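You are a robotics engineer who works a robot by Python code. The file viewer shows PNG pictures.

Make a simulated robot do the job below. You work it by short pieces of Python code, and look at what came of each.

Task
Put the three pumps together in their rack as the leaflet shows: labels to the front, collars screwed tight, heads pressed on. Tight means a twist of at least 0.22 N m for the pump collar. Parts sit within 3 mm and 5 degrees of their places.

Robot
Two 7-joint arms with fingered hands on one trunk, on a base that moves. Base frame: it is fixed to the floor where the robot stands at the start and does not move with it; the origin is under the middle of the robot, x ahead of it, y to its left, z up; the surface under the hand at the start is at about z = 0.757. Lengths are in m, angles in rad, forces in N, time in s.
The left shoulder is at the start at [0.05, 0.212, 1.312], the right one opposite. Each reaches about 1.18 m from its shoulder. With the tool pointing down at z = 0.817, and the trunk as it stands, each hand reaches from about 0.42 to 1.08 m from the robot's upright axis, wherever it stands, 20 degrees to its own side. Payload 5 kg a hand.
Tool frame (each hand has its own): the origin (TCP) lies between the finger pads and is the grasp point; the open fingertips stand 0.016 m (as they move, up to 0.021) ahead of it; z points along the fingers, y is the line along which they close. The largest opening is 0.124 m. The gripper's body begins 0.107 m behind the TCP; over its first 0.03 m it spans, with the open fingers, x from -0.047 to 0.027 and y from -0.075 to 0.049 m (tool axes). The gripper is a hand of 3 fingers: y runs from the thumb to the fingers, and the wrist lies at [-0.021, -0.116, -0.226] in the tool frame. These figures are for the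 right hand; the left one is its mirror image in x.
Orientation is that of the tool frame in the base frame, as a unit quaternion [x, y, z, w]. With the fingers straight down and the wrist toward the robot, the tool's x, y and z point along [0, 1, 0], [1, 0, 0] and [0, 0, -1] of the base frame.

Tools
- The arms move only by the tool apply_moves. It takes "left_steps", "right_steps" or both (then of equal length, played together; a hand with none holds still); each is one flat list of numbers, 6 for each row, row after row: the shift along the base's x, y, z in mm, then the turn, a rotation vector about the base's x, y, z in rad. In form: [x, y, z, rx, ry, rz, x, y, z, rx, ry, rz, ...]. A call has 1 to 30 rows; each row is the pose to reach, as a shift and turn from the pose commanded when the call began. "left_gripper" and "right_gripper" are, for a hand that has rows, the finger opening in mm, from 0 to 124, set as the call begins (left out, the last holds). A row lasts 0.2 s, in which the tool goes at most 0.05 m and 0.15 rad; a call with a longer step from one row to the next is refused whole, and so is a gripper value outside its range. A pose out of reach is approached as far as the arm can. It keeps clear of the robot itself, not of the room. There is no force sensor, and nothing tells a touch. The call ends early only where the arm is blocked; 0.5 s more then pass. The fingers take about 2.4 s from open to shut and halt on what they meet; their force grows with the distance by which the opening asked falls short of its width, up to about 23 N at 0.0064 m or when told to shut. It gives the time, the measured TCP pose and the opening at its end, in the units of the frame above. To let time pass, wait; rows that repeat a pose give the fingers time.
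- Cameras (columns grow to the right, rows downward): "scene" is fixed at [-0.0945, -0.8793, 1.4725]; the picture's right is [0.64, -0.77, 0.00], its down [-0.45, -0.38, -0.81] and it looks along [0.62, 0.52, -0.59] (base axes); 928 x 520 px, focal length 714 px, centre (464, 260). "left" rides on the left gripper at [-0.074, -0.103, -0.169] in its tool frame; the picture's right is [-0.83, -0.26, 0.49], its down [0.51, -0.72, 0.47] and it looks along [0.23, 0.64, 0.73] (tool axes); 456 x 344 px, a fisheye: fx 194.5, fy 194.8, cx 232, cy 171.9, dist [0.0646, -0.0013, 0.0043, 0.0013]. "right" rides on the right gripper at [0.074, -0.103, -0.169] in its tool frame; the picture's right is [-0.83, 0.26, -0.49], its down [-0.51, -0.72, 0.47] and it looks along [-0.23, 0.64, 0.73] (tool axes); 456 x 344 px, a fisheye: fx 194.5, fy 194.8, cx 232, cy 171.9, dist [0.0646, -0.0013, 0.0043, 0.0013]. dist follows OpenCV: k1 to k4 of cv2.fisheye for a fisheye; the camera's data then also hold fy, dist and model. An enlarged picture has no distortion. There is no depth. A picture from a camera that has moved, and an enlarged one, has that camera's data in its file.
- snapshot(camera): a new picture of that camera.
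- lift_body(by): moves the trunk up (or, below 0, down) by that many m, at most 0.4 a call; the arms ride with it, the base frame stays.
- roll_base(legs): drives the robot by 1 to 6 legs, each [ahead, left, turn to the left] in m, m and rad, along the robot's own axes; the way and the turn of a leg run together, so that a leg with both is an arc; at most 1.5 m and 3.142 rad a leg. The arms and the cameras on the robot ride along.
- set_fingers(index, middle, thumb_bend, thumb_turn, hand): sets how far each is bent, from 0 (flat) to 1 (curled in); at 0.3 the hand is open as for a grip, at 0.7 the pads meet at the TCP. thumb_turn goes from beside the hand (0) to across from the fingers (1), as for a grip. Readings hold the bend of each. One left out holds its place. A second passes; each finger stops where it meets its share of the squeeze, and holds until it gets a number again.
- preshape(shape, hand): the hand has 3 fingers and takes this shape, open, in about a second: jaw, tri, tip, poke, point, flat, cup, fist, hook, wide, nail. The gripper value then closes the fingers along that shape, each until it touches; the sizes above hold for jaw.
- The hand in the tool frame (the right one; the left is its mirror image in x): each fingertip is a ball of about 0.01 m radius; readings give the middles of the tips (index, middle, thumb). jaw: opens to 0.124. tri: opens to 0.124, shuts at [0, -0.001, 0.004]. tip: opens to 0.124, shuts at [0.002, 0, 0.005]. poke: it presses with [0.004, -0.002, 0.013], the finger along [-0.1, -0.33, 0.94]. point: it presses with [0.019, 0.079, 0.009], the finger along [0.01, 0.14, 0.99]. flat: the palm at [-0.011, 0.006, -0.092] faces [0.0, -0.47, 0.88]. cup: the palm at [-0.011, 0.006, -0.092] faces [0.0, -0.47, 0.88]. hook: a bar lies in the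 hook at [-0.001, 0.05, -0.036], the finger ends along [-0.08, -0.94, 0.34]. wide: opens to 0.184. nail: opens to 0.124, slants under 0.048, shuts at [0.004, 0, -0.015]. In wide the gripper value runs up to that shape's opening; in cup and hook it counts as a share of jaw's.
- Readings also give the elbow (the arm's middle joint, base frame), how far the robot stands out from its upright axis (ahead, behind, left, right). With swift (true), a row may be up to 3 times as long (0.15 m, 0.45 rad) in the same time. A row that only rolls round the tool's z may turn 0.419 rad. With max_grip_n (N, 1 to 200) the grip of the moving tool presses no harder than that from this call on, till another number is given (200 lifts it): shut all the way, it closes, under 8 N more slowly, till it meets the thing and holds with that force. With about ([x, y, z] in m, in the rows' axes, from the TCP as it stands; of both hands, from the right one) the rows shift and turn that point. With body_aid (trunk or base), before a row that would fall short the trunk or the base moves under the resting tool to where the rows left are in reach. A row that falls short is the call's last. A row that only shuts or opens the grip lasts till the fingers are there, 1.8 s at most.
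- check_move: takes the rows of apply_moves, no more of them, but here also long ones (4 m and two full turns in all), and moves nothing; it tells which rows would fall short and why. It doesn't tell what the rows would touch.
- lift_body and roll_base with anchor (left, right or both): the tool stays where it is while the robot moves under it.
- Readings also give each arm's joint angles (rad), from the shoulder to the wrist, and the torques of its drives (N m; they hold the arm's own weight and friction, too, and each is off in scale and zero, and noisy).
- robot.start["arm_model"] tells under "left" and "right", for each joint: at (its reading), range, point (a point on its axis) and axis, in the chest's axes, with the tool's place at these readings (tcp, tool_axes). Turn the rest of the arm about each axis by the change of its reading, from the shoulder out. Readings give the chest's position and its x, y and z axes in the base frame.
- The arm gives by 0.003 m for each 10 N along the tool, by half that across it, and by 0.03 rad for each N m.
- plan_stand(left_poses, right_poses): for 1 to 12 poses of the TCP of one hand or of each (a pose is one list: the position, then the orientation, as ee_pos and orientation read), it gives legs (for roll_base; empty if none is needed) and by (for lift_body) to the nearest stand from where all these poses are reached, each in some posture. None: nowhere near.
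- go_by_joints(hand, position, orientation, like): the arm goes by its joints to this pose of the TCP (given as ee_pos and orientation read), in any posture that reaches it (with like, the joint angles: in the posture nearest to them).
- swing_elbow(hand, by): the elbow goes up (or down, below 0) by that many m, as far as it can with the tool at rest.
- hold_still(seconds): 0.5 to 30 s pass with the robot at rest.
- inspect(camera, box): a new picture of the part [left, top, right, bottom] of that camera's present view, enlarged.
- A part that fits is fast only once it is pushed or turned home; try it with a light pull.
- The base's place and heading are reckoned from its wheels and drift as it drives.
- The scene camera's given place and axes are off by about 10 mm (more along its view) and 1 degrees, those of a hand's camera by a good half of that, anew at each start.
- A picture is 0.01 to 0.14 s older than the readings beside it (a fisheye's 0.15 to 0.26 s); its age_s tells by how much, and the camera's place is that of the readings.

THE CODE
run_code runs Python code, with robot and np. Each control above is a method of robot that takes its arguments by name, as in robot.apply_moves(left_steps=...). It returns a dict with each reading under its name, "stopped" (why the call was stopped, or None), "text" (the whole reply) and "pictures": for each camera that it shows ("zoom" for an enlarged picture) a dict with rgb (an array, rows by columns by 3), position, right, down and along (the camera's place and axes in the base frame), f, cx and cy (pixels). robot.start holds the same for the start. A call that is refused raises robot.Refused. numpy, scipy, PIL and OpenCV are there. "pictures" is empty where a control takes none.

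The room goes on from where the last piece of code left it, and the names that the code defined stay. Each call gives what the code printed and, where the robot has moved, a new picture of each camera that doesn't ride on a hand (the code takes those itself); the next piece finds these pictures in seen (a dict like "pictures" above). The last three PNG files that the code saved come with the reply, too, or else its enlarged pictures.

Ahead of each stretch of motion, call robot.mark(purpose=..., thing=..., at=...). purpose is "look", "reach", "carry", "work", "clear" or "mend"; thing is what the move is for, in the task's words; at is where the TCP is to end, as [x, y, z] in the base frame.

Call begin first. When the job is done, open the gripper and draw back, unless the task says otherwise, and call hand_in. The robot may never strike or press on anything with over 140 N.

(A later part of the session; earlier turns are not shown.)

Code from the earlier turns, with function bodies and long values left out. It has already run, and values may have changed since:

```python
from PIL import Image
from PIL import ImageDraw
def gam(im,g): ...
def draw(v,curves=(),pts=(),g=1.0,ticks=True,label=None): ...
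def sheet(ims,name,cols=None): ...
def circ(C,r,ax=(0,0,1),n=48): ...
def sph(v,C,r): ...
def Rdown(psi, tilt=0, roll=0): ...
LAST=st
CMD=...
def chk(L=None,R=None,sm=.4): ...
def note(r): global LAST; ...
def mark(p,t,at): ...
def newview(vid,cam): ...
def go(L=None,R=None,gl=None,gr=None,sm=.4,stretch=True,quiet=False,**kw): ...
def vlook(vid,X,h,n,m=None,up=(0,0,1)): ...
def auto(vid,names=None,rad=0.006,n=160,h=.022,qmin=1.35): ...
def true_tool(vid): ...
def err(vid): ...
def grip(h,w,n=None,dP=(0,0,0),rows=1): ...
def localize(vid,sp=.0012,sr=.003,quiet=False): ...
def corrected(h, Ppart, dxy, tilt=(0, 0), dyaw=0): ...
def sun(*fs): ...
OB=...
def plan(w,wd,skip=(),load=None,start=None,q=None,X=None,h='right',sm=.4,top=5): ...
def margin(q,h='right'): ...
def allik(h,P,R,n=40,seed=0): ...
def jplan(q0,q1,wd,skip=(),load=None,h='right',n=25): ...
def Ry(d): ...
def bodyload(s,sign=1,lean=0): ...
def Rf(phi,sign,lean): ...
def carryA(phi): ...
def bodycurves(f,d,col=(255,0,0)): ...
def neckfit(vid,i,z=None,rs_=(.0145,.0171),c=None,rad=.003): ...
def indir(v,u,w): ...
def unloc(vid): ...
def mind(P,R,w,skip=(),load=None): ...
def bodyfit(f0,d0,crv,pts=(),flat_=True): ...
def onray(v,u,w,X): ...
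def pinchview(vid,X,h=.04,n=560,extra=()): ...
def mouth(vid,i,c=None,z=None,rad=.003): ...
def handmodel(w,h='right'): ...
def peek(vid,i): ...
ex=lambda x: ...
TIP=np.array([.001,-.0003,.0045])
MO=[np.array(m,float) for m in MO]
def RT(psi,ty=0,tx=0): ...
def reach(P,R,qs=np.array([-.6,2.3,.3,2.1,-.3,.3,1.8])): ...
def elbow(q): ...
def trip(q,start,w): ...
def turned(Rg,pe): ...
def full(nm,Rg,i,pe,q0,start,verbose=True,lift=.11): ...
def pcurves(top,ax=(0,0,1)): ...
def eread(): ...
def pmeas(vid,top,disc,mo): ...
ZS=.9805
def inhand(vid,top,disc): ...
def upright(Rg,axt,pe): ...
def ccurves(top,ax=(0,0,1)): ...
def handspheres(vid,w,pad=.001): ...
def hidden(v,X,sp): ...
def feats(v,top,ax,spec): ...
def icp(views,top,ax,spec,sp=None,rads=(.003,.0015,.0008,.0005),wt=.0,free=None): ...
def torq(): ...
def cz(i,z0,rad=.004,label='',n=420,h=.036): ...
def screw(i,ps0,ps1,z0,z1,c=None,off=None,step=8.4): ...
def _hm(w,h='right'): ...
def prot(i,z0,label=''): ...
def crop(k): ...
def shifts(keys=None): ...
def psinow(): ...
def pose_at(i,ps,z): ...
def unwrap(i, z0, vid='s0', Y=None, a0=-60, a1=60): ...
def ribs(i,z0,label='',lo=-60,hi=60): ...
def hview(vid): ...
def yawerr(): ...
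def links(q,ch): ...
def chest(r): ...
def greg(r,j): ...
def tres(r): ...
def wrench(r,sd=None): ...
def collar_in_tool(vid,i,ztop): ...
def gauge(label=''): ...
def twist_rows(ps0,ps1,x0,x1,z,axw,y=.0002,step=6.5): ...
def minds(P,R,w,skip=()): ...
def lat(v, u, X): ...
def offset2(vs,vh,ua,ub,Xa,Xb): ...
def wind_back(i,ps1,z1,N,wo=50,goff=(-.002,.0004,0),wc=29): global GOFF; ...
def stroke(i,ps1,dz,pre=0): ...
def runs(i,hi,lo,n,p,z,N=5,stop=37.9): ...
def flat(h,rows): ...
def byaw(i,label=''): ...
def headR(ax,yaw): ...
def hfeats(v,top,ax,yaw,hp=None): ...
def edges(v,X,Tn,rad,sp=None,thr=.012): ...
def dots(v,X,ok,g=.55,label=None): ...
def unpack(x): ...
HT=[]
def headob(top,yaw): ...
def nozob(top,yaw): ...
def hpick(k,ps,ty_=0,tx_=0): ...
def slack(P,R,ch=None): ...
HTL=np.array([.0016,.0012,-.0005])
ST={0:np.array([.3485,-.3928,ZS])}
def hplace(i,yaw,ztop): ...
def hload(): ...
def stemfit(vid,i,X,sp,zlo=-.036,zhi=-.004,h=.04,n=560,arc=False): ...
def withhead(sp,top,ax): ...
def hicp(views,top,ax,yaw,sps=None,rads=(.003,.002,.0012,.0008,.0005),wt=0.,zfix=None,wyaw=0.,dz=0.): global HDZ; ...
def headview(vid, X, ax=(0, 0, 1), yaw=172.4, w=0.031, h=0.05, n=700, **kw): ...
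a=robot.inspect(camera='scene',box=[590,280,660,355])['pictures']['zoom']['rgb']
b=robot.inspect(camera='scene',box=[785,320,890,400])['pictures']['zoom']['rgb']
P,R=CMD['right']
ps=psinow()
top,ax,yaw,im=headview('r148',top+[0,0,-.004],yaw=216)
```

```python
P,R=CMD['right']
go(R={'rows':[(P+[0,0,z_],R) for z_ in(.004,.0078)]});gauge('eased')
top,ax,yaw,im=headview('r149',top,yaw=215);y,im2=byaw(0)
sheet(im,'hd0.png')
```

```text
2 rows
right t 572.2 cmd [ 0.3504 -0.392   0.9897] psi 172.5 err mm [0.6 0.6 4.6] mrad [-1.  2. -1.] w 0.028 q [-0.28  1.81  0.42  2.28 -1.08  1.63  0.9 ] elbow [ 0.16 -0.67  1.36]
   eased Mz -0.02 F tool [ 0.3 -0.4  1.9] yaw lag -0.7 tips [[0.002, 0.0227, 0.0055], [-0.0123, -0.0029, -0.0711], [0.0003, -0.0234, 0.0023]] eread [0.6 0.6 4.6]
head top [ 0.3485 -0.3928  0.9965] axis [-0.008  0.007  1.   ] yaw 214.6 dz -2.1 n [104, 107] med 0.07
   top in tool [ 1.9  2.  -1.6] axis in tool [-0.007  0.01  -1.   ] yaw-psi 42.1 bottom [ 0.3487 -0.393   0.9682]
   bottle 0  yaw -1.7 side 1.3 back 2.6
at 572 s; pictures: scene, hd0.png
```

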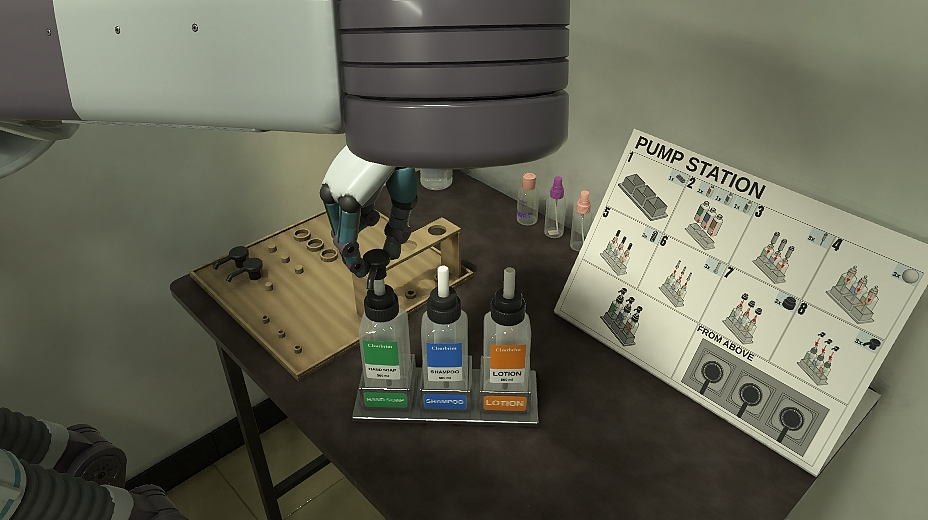

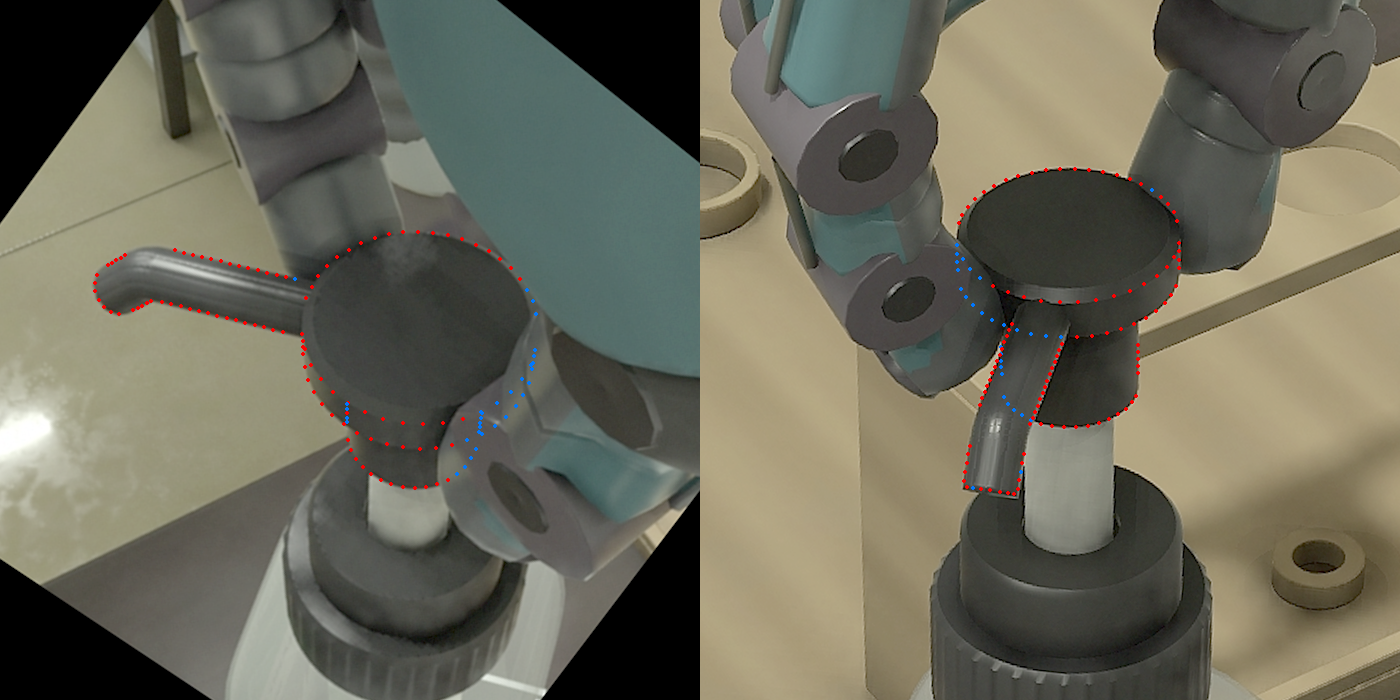

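```python
a=robot.inspect(camera='scene',box=[618,302,646,330])['pictures']['zoom']['rgb']
im=Image.fromarray(gam(a,.7)).crop((264,0,664,520)).resize((1000,1300),Image.BICUBIC);d=ImageDraw.Draw(im)
for x in range(0,1000,100): d.line([x,0,x,12],fill=(255,0,0));d.text((x+2,12),str(x),fill=(255,0,0))
for y in range(0,1300,100): d.line([0,y,12,y],fill=(255,0,0));d.text((14,y),str(y),fill=(255,0,0))
im.save('lf3.png')
```

```text
at 572 s; pictures: lf3.png
```

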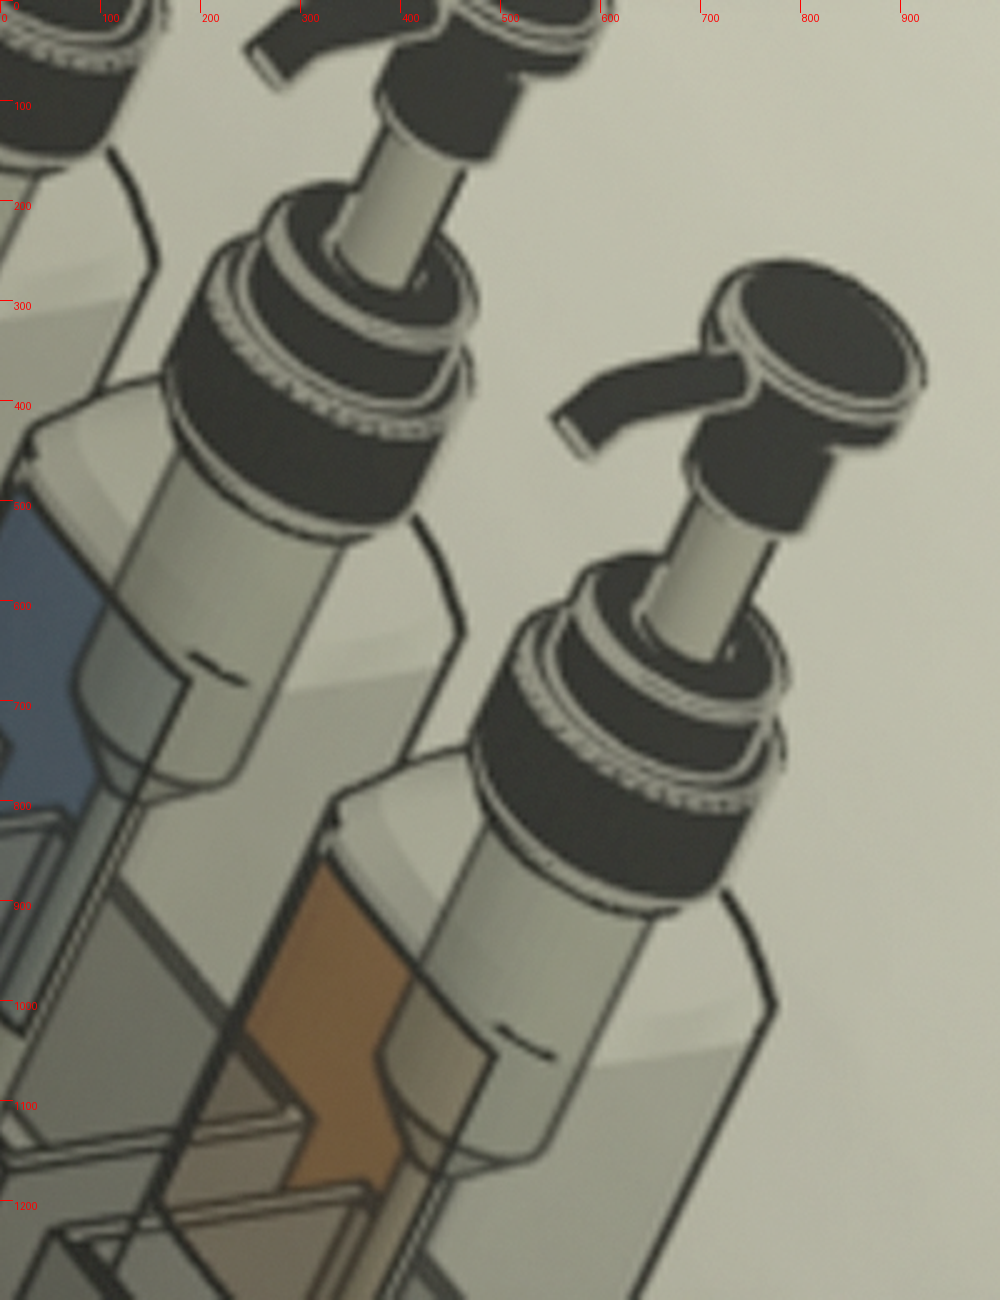

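```python
P,R=CMD['right'];C=P+R@HTL;R2=Rdown(psinow()+1.6)
go(R={'rows':[(C-R2@HTL,R2)]},quiet=True)
mark('clear','pump head for the hand soap',P+[0,0,.045])
grip('right',42,None)
top,ax,yaw,im=headview('r150',top,yaw=215.5,w=.042);y,im2=byaw(0)
OB['stem0']=sun(OB['stem0'],headob(top,yaw))
sheet(im,'hd0.png')
PG,RG=hpick(1,124);P0_,R0_=CMD['right']
w=[(P0_+[0,0,.04],R0_,.15),(np.array([.358,-.30,1.03]),Rdown(158)),(np.array([.388,-.11,.91]),Rdown(129)),(PG+[0,0,.065],RG),(PG+[0,0,.026],RG,.12)]
q=plan(w,.042,X=[HT[1]]);r=chk(R=w+[(PG,RG)])
print(minds(PG,RG,.042,('head2','tray','table')))
```

```text
t 574.5 w 0.0435 tips [[0.0009, 0.0312, 0.0046], [-0.0131, -0.0045, -0.0597], [-0.0007, -0.0321, 0.003]]
head top [ 0.3477 -0.3941  0.9975] axis [-0.001  0.01   1.   ] yaw 215.6 dz -3.1 n [129, 122] med 0.07
   top in tool [ 1.5  2.3 -2.5] axis in tool [-0.01   0.002 -1.   ] yaw-psi 41.5 bottom [ 0.3477 -0.3944  0.9692]
   bottle 0  yaw -1.6 side 1.4 back 2.5
15 rows; q [-0.99  2.55  0.74  2.18 -1.12  0.44  1.97] elbow [ 0.47 -0.46  1.33] margins [0.16 0.02 1.83 0.18 1.74 0.33 1.03] err 0.000 step 0.15 view 0.079
  clear: stem0 3 (index r0), head2 16 (index r14), head1 17 (index r14), tray 39 (index r14), top0 41 (index r0)
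15 rows: every row is in reach
right fingertips at the last pose, as now bent (base frame): [[0.377, -0.014, 0.79], [0.408, -0.035, 0.854], [0.413, -0.066, 0.792]]
[(6, 'head1', 'index'), (40, 'rim', 'index'), (76, 'ring3', 'thumb')]
at 574 s; pictures: scene, hd0.png
```

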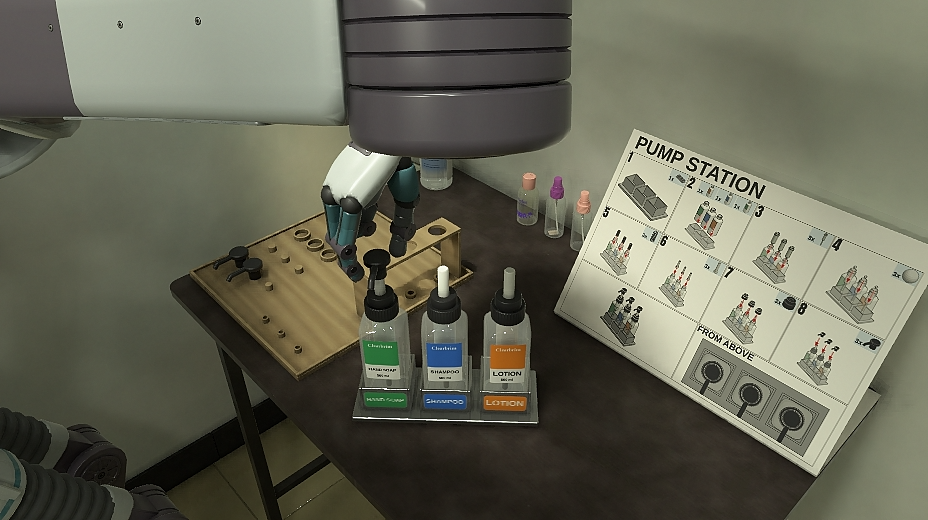

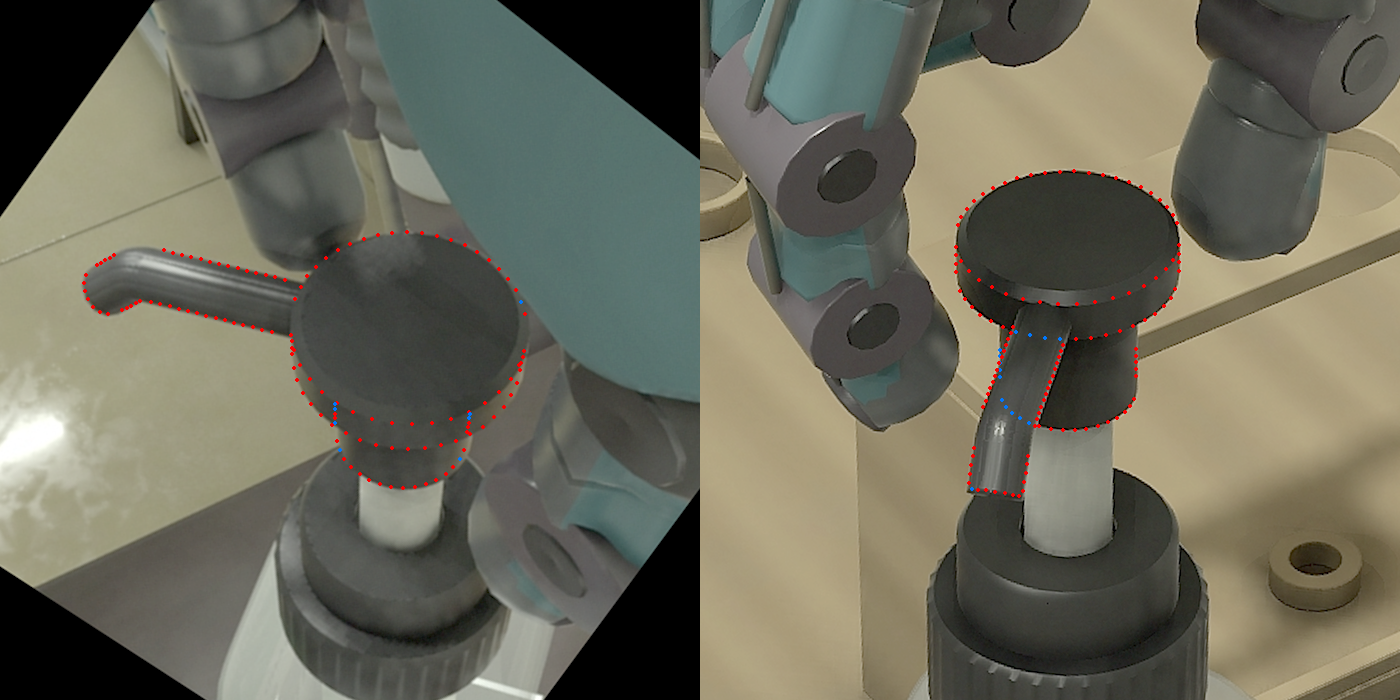

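```python
mark('reach','pump head for the shampoo',PG)
go(R=w)
newview('r151','right');ims=auto('r151');localize('r151');e,er=err('r151')
def tipview(vid,X,w=.042):
    Pt,Rt=true_tool(vid);tp=np.array(LAST['right_fingertips'])
    v=vlook(vid,X+[-.006,0,-.008],.05,700);vs=vlook('s0',X+[-.006,0,0],.05,700)
    t_,a_,y_,im=hicp([v,vs],X,[0,0,1],172.4,[handspheres(vid,w)]*2,rads=(.0015,.0008,.0005),wt=100)
    print('rim centre in tool',np.round((t_-[0,0,.0044]-Pt)@Rt*1000,1),'want',TIP*1000)
    return t_,y_,[draw(x,[sph(x,Pt+Rt@tp[j],.01) for j in(0,2)]+[circ(t_-[0,0,.0013],.016,[0,0,1])],g=.55) for x in(v,vs)]
t_,y_,im=tipview('r151',HT[1]);sheet(im,'hd0.png')
```

```text
15 rows
right t 578.0 cmd [ 0.395  -0.0394  0.8199] psi 124.0 err mm [-1.4  1.2 -1.1] mrad [-1. -4. -3.] w 0.0435 q [-0.97  2.56  0.72  2.19 -1.1   0.42  1.96] elbow [ 0.47 -0.46  1.33]
r151 VEX [ 1.8 -0.4  0.4  0.6  1.3 -0.5] {'ring1': 0.1, 'ring2': 0.0, 'peg2': 0.2, 'pegB3': 0.0}
r151 camera says true-cmd mm [-1.   1.9  0.8] mrad [-0.5 -3.2 -1.3]
head top [ 0.3947 -0.0397  0.7934] axis [-0.002  0.001  1.   ] yaw 172.1 dz -0.1 n [106, 132] med 0.06
rim centre in tool [ 0.8 -2.1 31.7] want [ 1.  -0.3  4.5]
at 578 s; pictures: scene, hd0.png
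```

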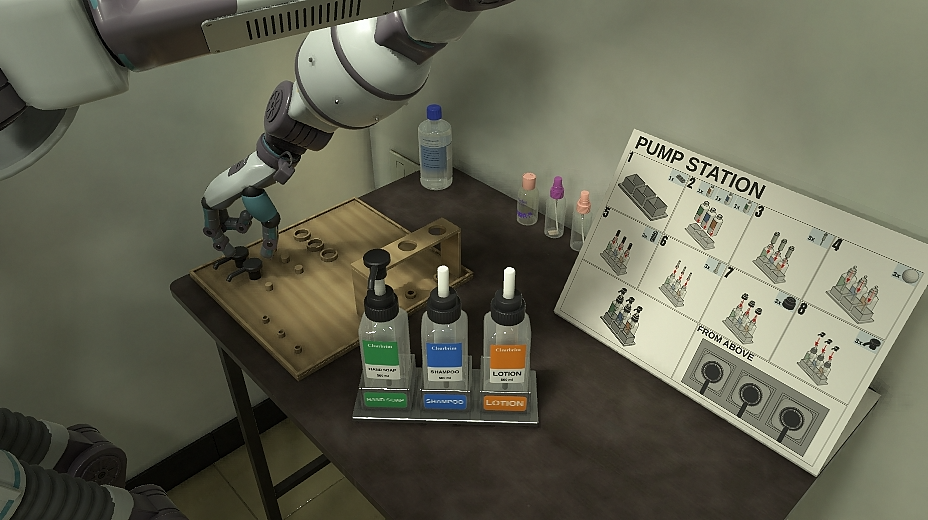

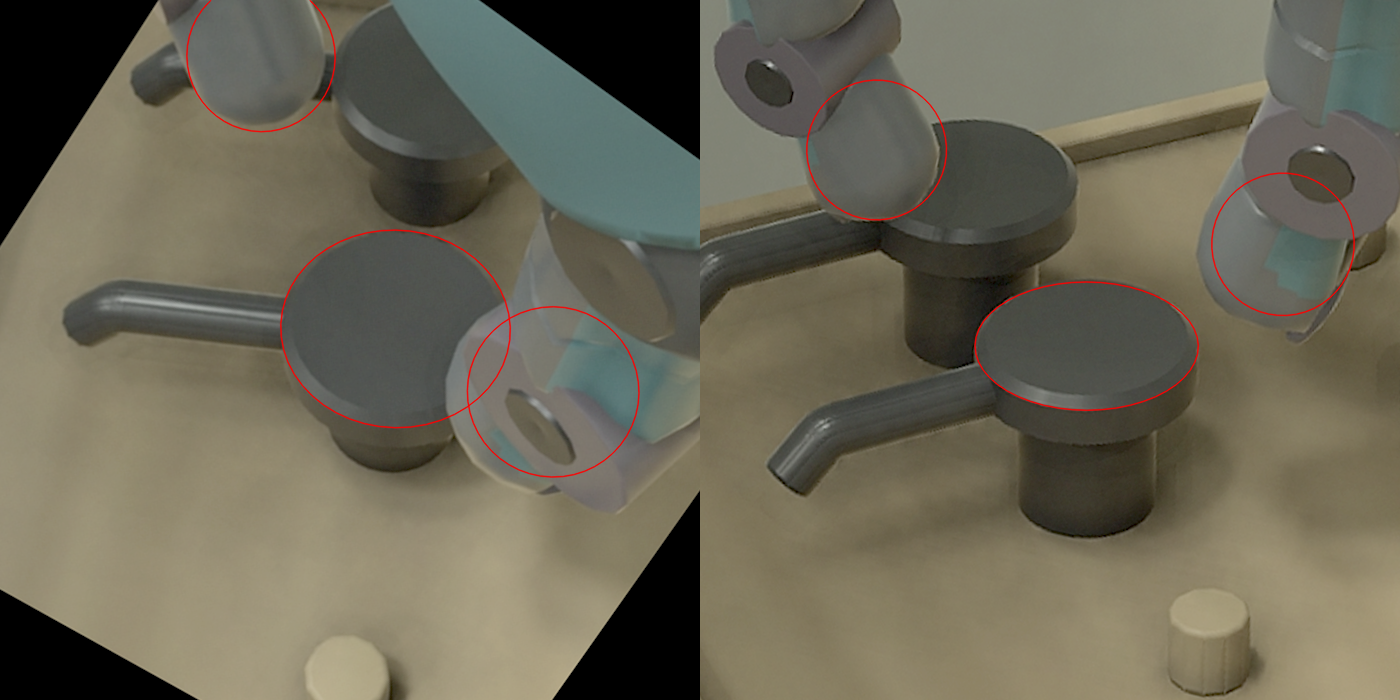

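```python
P,R=CMD['right'];PG2=P+R@np.array([-.0003,-.0028,.0272])
r=chk(R=[(PG2,R)])
go(R=[(P+R@np.array([-.0003,-.0028,.010]),R,.07),(PG2,R,.07)])
newview('r152','right');ims=auto('r152');localize('r152');e,er=err('r152')
t_,y_,im=tipview('r152',HT[1]);sheet(im,'hd0.png')
```

```text
3 rows: every row is in reach
right fingertips at the last pose, as now bent (base frame): [[0.379, -0.016, 0.789], [0.411, -0.039, 0.851], [0.415, -0.068, 0.791]]
4 rows
right t 579.2 cmd [ 0.3968 -0.0415  0.7927] psi 124.0 err mm [-1.1 -0.1  1.7] mrad [-2. -7. -3.] w 0.0435 q [-1.03  2.56  0.73  2.14 -1.13  0.42  1.95] elbow [ 0.47 -0.46  1.31]
r152 VEX [ 0.8  0.8  0.3 -1.   0.6  0.8] {'ring1': 0.1, 'ring2': 0.0, 'peg2': 0.2}
r152 camera says true-cmd mm [0.9 0.3 2.3] mrad [-2.4 -4.9 -0.7]
head top [ 0.3943 -0.0404  0.794 ] axis [-0.002  0.003  1.   ] yaw 172.2 dz 0.3 n [131, 134] med 0.07
rim centre in tool [2.4 2.6 5.4] want [ 1.  -0.3  4.5]
at 579 s; pictures: scene, hd0.png
```

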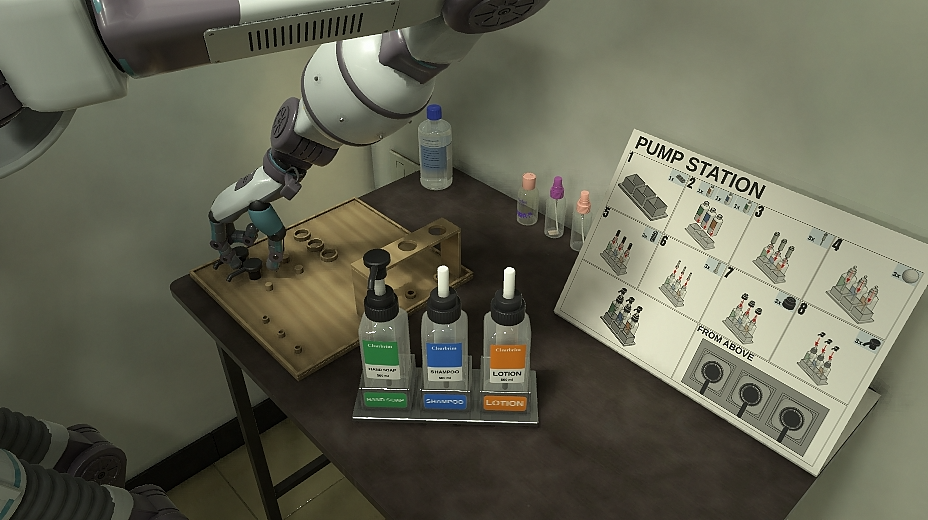

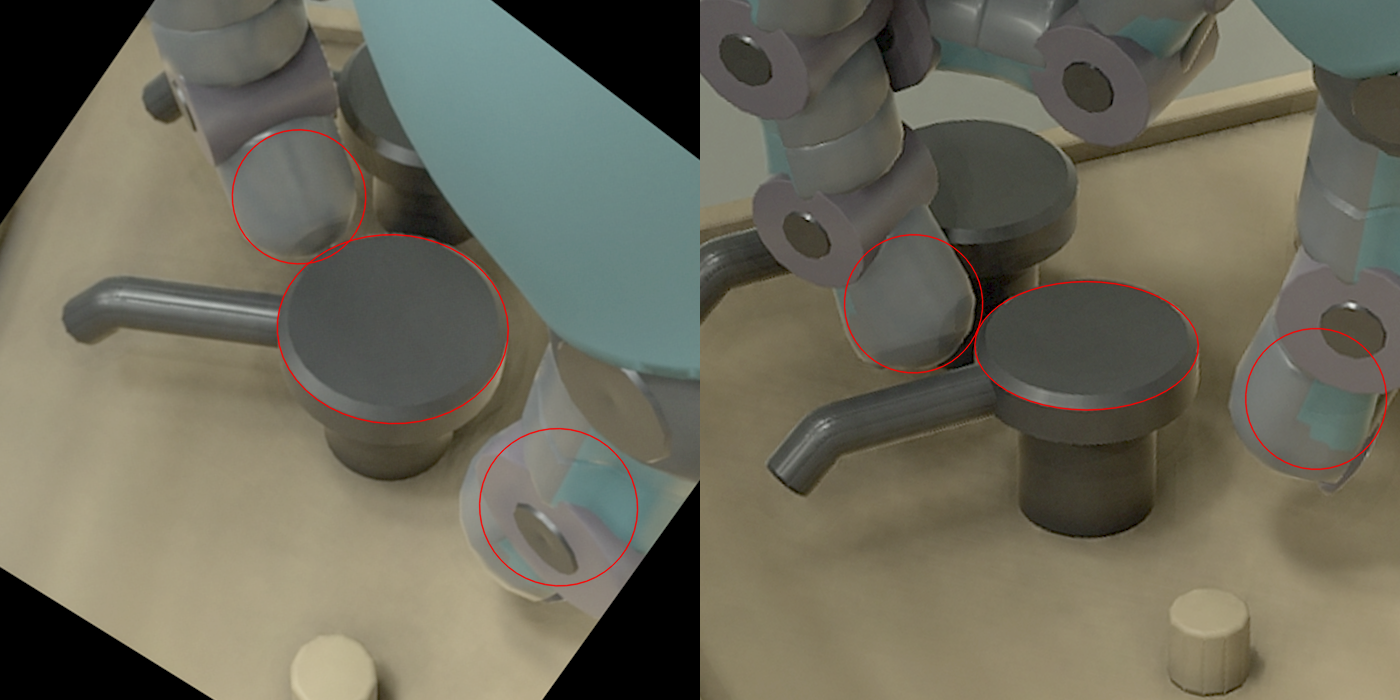

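```python
P,R=CMD['right'];PG3=P+R@np.array([.0007,.0007,.001])
go(R={'rows':[(PG3,R)]},quiet=True)
r=grip('right',22,10,rows=3)
assert .026<r['right_gripper_width']<.036
mark('carry','pump head for the shampoo',[MO[1][0],MO[1][1],.99])
go(R=[(PG3+[0,0,.036],R,.08)])
top,ax,yaw,im=headview('r153',t_+[0,0,.036])
sheet(im,'hd0.png')
OB.pop('head2');DY=yaw-psinow();Pt,Rt=true_tool('r153');print((top+[0,0,HDZ]-Pt)@Rt)
ST[1]=np.array([.3962,-.4567,ZS])
PH,RH=hplace(1,218.5,ZS+.005+.0283)
w=[(np.array([.40,-.12,.90]),Rdown(132)),(np.array([.405,-.30,1.025]),Rdown(155)),(np.array([.405,-.40,1.033]),Rdown(168)),(PH+[.002,.01,.008],RH),(PH,RH,.1)]
q=plan(w,.031,load=hload(),X=[ST[1],ST[1]+[0,0,.04],ST[1]-[0,0,.03]]);r=chk(R=w)
```

```text
t 581.1 w 0.03 tips [[0.0025, 0.0229, 0.0047], [-0.0128, -0.0056, -0.0679], [-0.0006, -0.0239, 0.0032]]
5 rows
right t 582.5 cmd [ 0.3959 -0.0414  0.8277] psi 124.0 err mm [-0.7 -0.1  0.5] mrad [-2. -7. -3.] w 0.0292 q [-0.96  2.54  0.73  2.2  -1.1   0.44  1.96] elbow [ 0.46 -0.46  1.34]
head top [ 0.3943 -0.0402  0.829 ] axis [0.003 0.001 1.   ] yaw 175.6 dz -1.1 n [102, 121] med 0.07
   top in tool [0.7 2.4 1.5] axis in tool [-0.005 -0.006 -1.   ] yaw-psi 51.6 bottom [ 0.3942 -0.0402  0.8007]
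[0.0007 0.0024 0.0015]
14 rows; q [-0.48  1.7   0.73  2.1  -1.09  1.83  0.87] elbow [ 0.14 -0.68  1.32] margins [0.19 0.05 1.78 0.25 1.77 0.18 1.07] err 0.000 step 0.14 view -0.033 -0.048 -0.022
  clear: stem1 5 (load r13), stem0 19 (load r9), head1 33 (load r0), tray 42 (load r0), top1 44 (load r13)
14 rows: every row is in reach
right fingertips at the last pose, as now bent (base frame): [[0.375, -0.452, 1.01], [0.404, -0.445, 1.086], [0.421, -0.461, 1.012]]
at 583 s; pictures: scene, hd0.png
```

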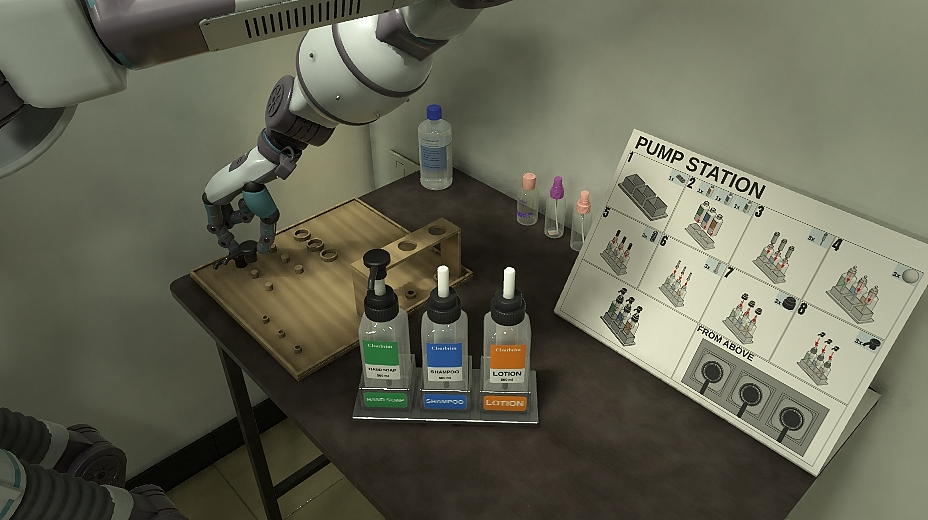

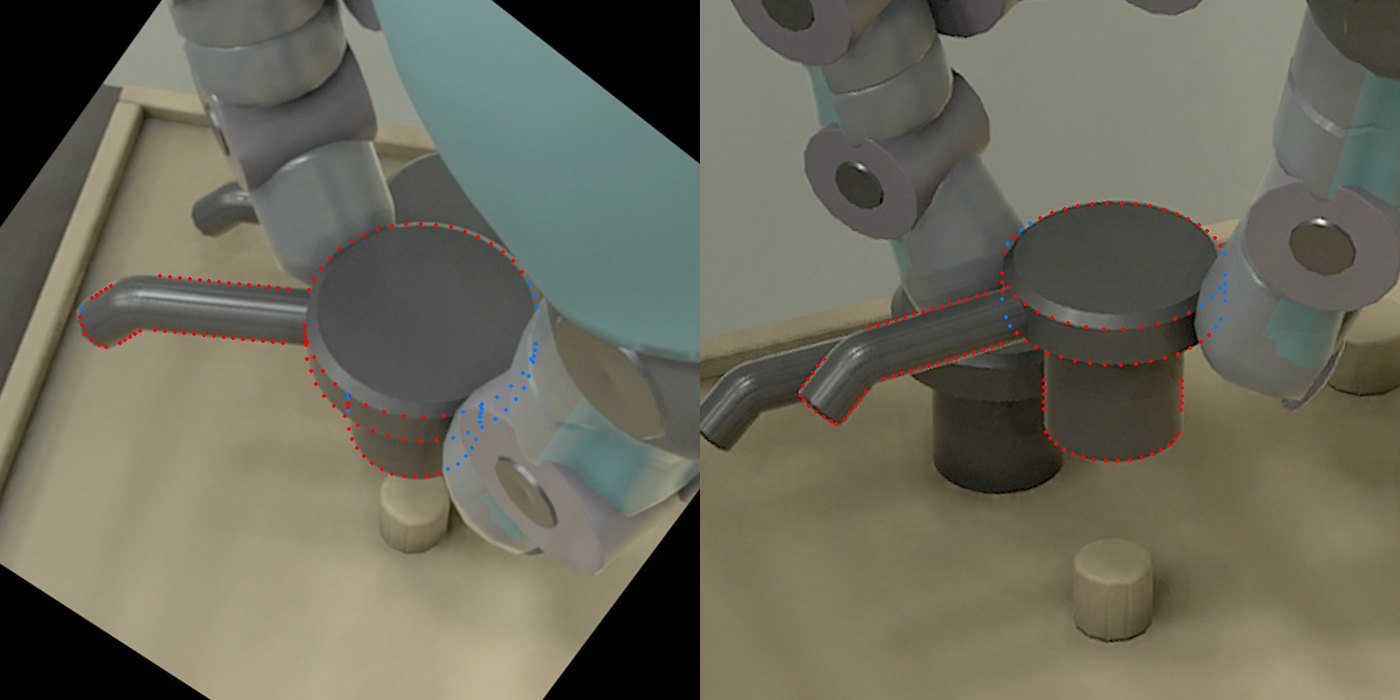

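```python
HTL=np.array([.0009,.002,.0005])
PH,RH=hplace(1,219,ZS+.008+.0283)
w=[(np.array([.40,-.12,.90]),Rdown(132)),(np.array([.408,-.30,1.025]),Rdown(155)),(np.array([.408,-.40,1.033]),Rdown(166)),(PH+[.002,.01,.006],RH),(PH,RH,.1)]
q=plan(w,.031,load=hload())
go(R=w)
assert LAST['right_joint angles'][1]>1.6
r=robot.swing_elbow(hand='right',by=.13);note(r);print(r['stopped'],np.round(r['right_joint angles'],2),r['right_elbow'],np.round(eread()*1000,1))
top,ax,yaw,im=headview('r154',PH+RH@HTL+eread(),yaw=219)
S,im2=stemfit('r154',1,ST[1],withhead(handspheres('r154',.031),top+[0,0,HDZ/2],ax),zhi=-.008)
print('offset stem-bottom',np.round((S-(top-.0283*ax))*1000,1))
sheet(im,'hd0.png');sheet(im2,'hd1.png')
```

```text
14 rows; q [-0.47  1.7   0.73  2.1  -1.09  1.84  0.86] elbow [ 0.14 -0.68  1.32] margins [0.19 0.05 1.78 0.26 1.77 0.17 1.07] err 0.000 step 0.14 
  clear: stem1 8 (load r13), stem0 20 (load r9), head1 31 (load r0), tray 41 (load r0), top1 47 (load r13)
14 rows
right t 585.8 cmd [ 0.3983 -0.4563  1.0173] psi 167.4 err mm [0.7 1.2 2.3] mrad [ 4. -5. -0.] w 0.0295 q [-0.36  1.72  0.61  2.1  -1.08  1.81  0.85] elbow [ 0.14 -0.69  1.33]
None [-0.01  1.99  0.08  2.1  -0.94  1.56  0.69] [0.1728, -0.647, 1.4484] [-0.6  1.   1.9]
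head top [ 0.3959 -0.4563  1.0217] axis [ 0.025 -0.002  1.   ] yaw 217.4 dz -3.8 n [103, 102] med 0.09
   top in tool [0.5 2.3 1.7] axis in tool [-0.005 -0.023 -1.   ] yaw-psi 50.0 bottom [ 0.3952 -0.4562  0.9934]
stem [ 0.3941 -0.4562  0.9805] [28, 28]
offset stem-bottom [ -1.2  -0.  -12.9]
at 588 s; pictures: scene, hd0.png, hd1.png
```

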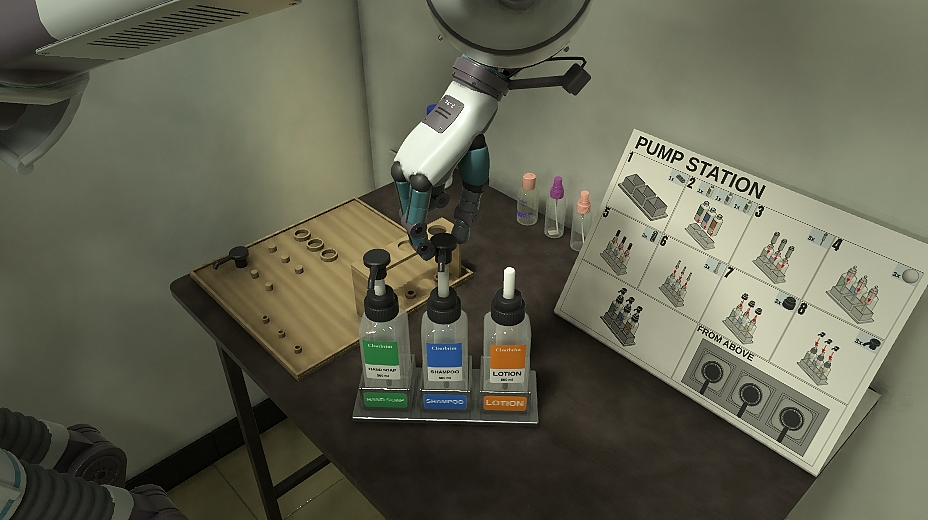

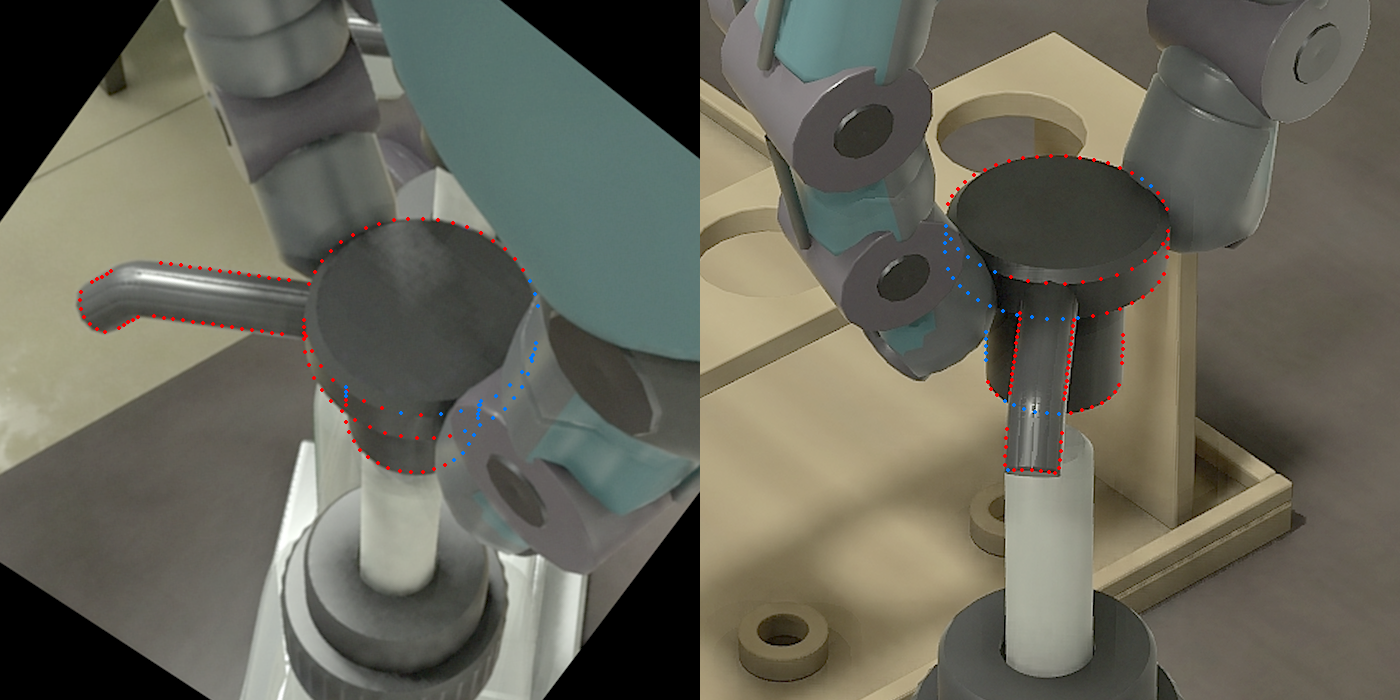

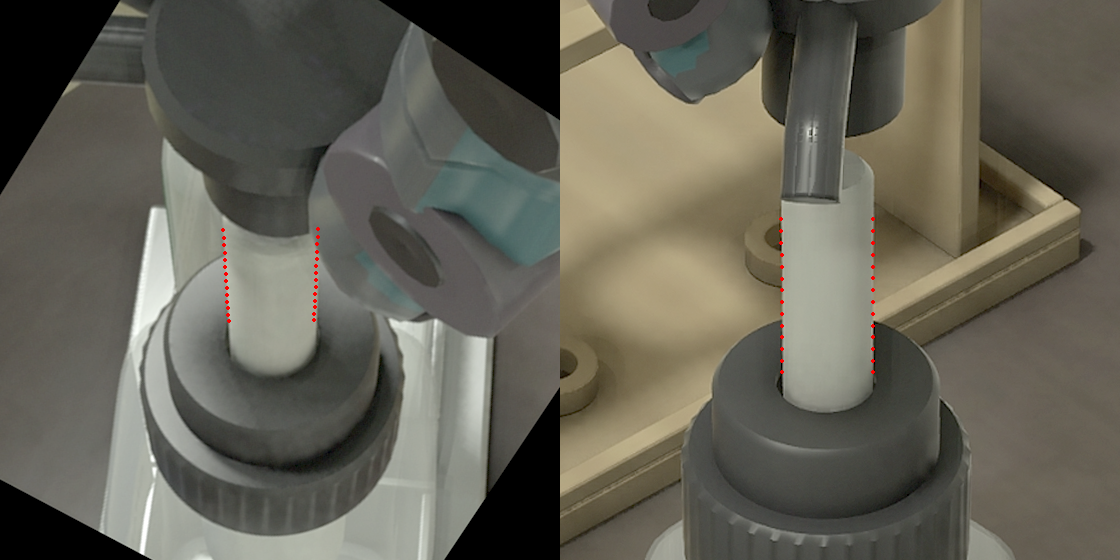

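```python
bot=top-.0283*ax;d=S-bot
Pn,Rn=corrected('right',CMD['right'][0]-[0,0,.028],d[:2],tilt=(.018,0),dyaw=1.5);Pn=Pn+[0,0,-.010]
go(R=[(Pn,Rn,.04)]);gauge('above')
top,ax,yaw,im=headview('r155',top+[d[0],d[1],-.010],yaw=219)
S,im2=stemfit('r155',1,S,withhead(handspheres('r155',.031),top+[0,0,HDZ/2],ax),zhi=-.014)
print('offset stem-bottom',np.round((S-(top-.0283*ax))*1000,1))
sheet(im,'hd0.png');sheet(im2,'hd1.png')
```

```text
4 rows
right t 588.7 cmd [ 0.3967 -0.4563  1.0073] psi 168.9 err mm [ 0.8 -0.1  2.2] mrad [-2.  1. -4.] w 0.0292 q [-0.02  1.98  0.08  2.12 -0.98  1.54  0.68] elbow [ 0.17 -0.65  1.45]
   above Mz -0.07 F tool [0.4 0.8 1.7] yaw lag -3.6 tips [[0.0025, 0.0229, 0.0047], [-0.0122, -0.0032, -0.0712], [0.0009, -0.0241, 0.0028]] eread [ 0.8 -0.1  2.2]
head top [ 0.3959 -0.4566  1.0105] axis [0.005 0.005 1.   ] yaw 218.6 dz -1.0 n [100, 103] med 0.09
   top in tool [0.8 1.5 0.6] axis in tool [-0.009 -0.022 -1.   ] yaw-psi 49.6 bottom [ 0.3958 -0.4568  0.9822]
stem [ 0.3951 -0.4553  0.9805] [18, 28]
offset stem-bottom [-0.7  1.4 -1.7]
at 589 s; pictures: scene, hd0.png, hd1.png
```

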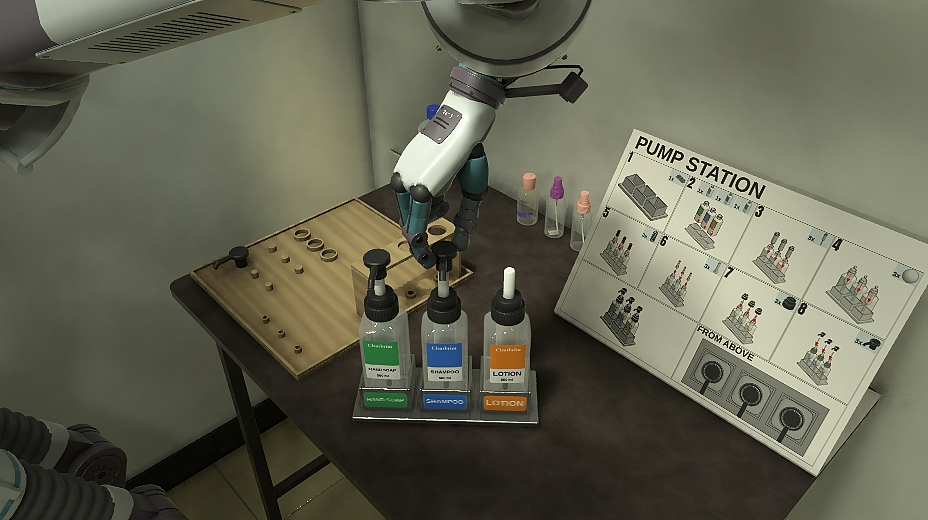

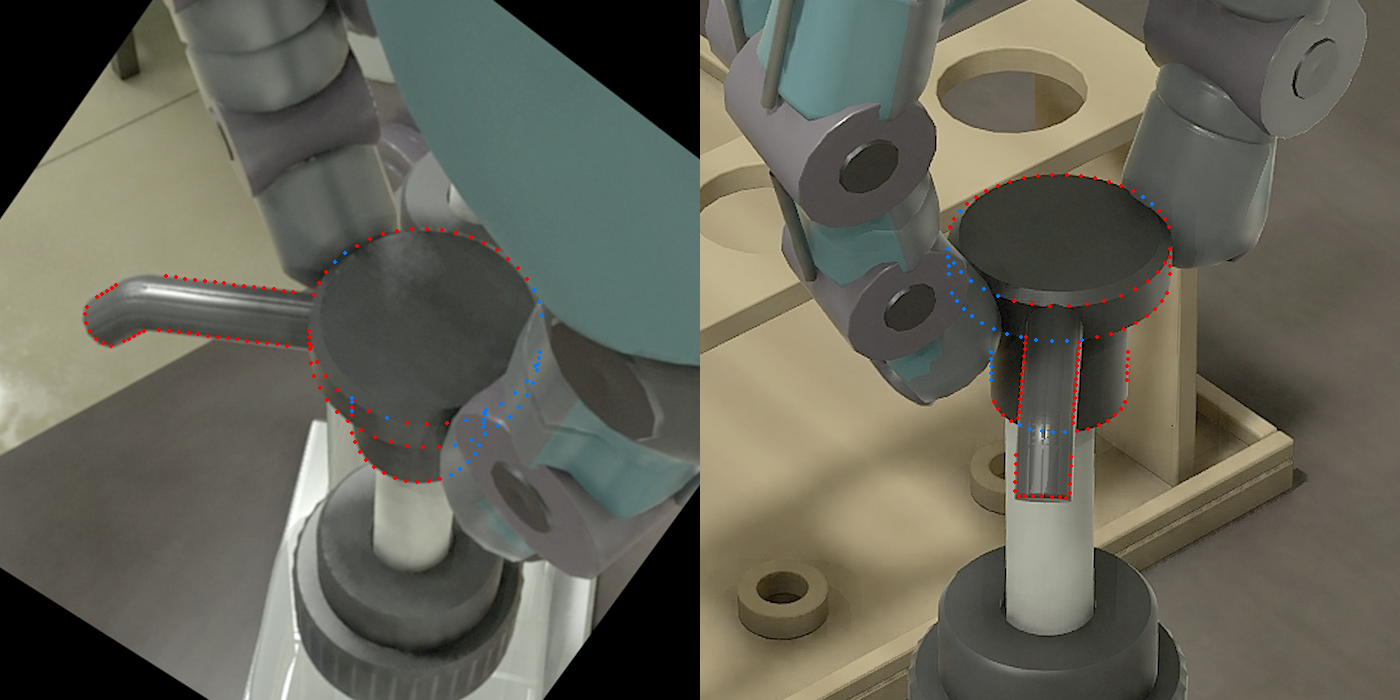

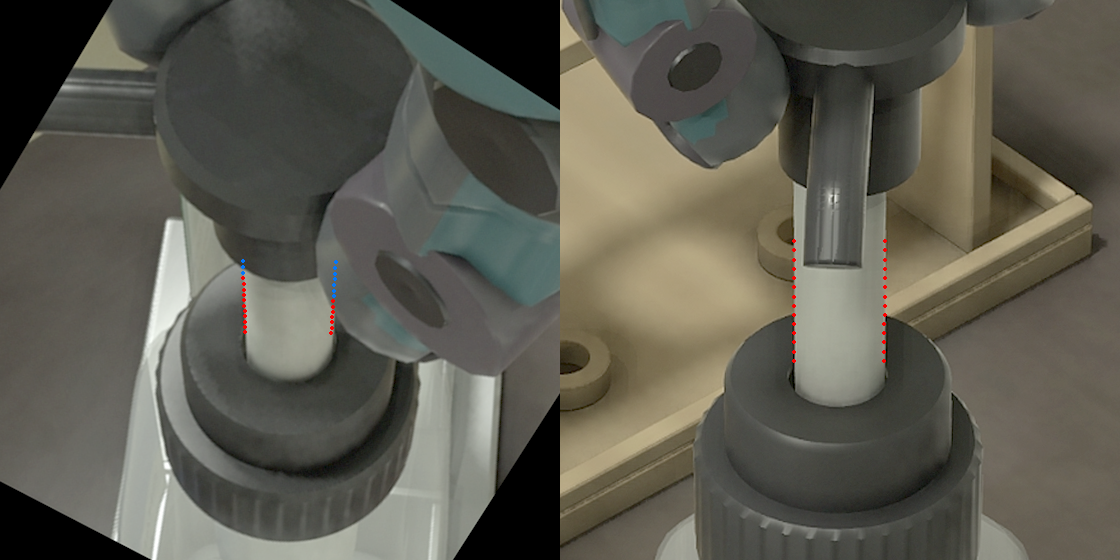

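```python
P,R=CMD['right'];Pa=P+[-.0006,.0012,0]
go(R={'rows':[(Pa,R),(Pa+[0,0,-.002],R),(Pa+[0,0,-.005],R),(Pa+[0,0,-.008],R)]});gauge('entering')
top,ax,yaw,im=headview('r156',top+[-.0007,.0013,-.007],yaw=218.6)
S,im2=stemfit('r156',1,S,withhead(handspheres('r156',.031),top+[0,0,HDZ/2],ax),zhi=-.02)
print('offset stem-bottom',np.round((S-(top-.0283*ax))*1000,1))
sheet(im,'hd0.png')
```

```text
4 rows
right t 590.0 cmd [ 0.3961 -0.4551  0.9993] psi 168.9 err mm [0.9 0.8 3.5] mrad [-2.  4. -4.] w 0.0289 q [-0.04  1.98  0.08  2.11 -0.98  1.52  0.68] elbow [ 0.17 -0.65  1.44]
   entering Mz -0.04 F tool [ 0.  -0.4  4.7] yaw lag -3.6 tips [[0.0025, 0.0229, 0.0047], [-0.0122, -0.0032, -0.0712], [-0.0006, -0.0239, 0.0036]] eread [0.9 0.8 3.5]
head top [ 0.3951 -0.4557  1.0058] axis [0.008 0.007 1.   ] yaw 221.5 dz -2.0 n [98, 105] med 0.07
   top in tool [ 0.2  1.4 -0. ] axis in tool [-0.011 -0.024 -1.   ] yaw-psi 52.6 bottom [ 0.3949 -0.4559  0.9775]
stem [ 0.3948 -0.4557  0.9805] [20, 28]
offset stem-bottom [-0.1  0.2  3. ]
at 590 s; pictures: scene, hd0.png
```

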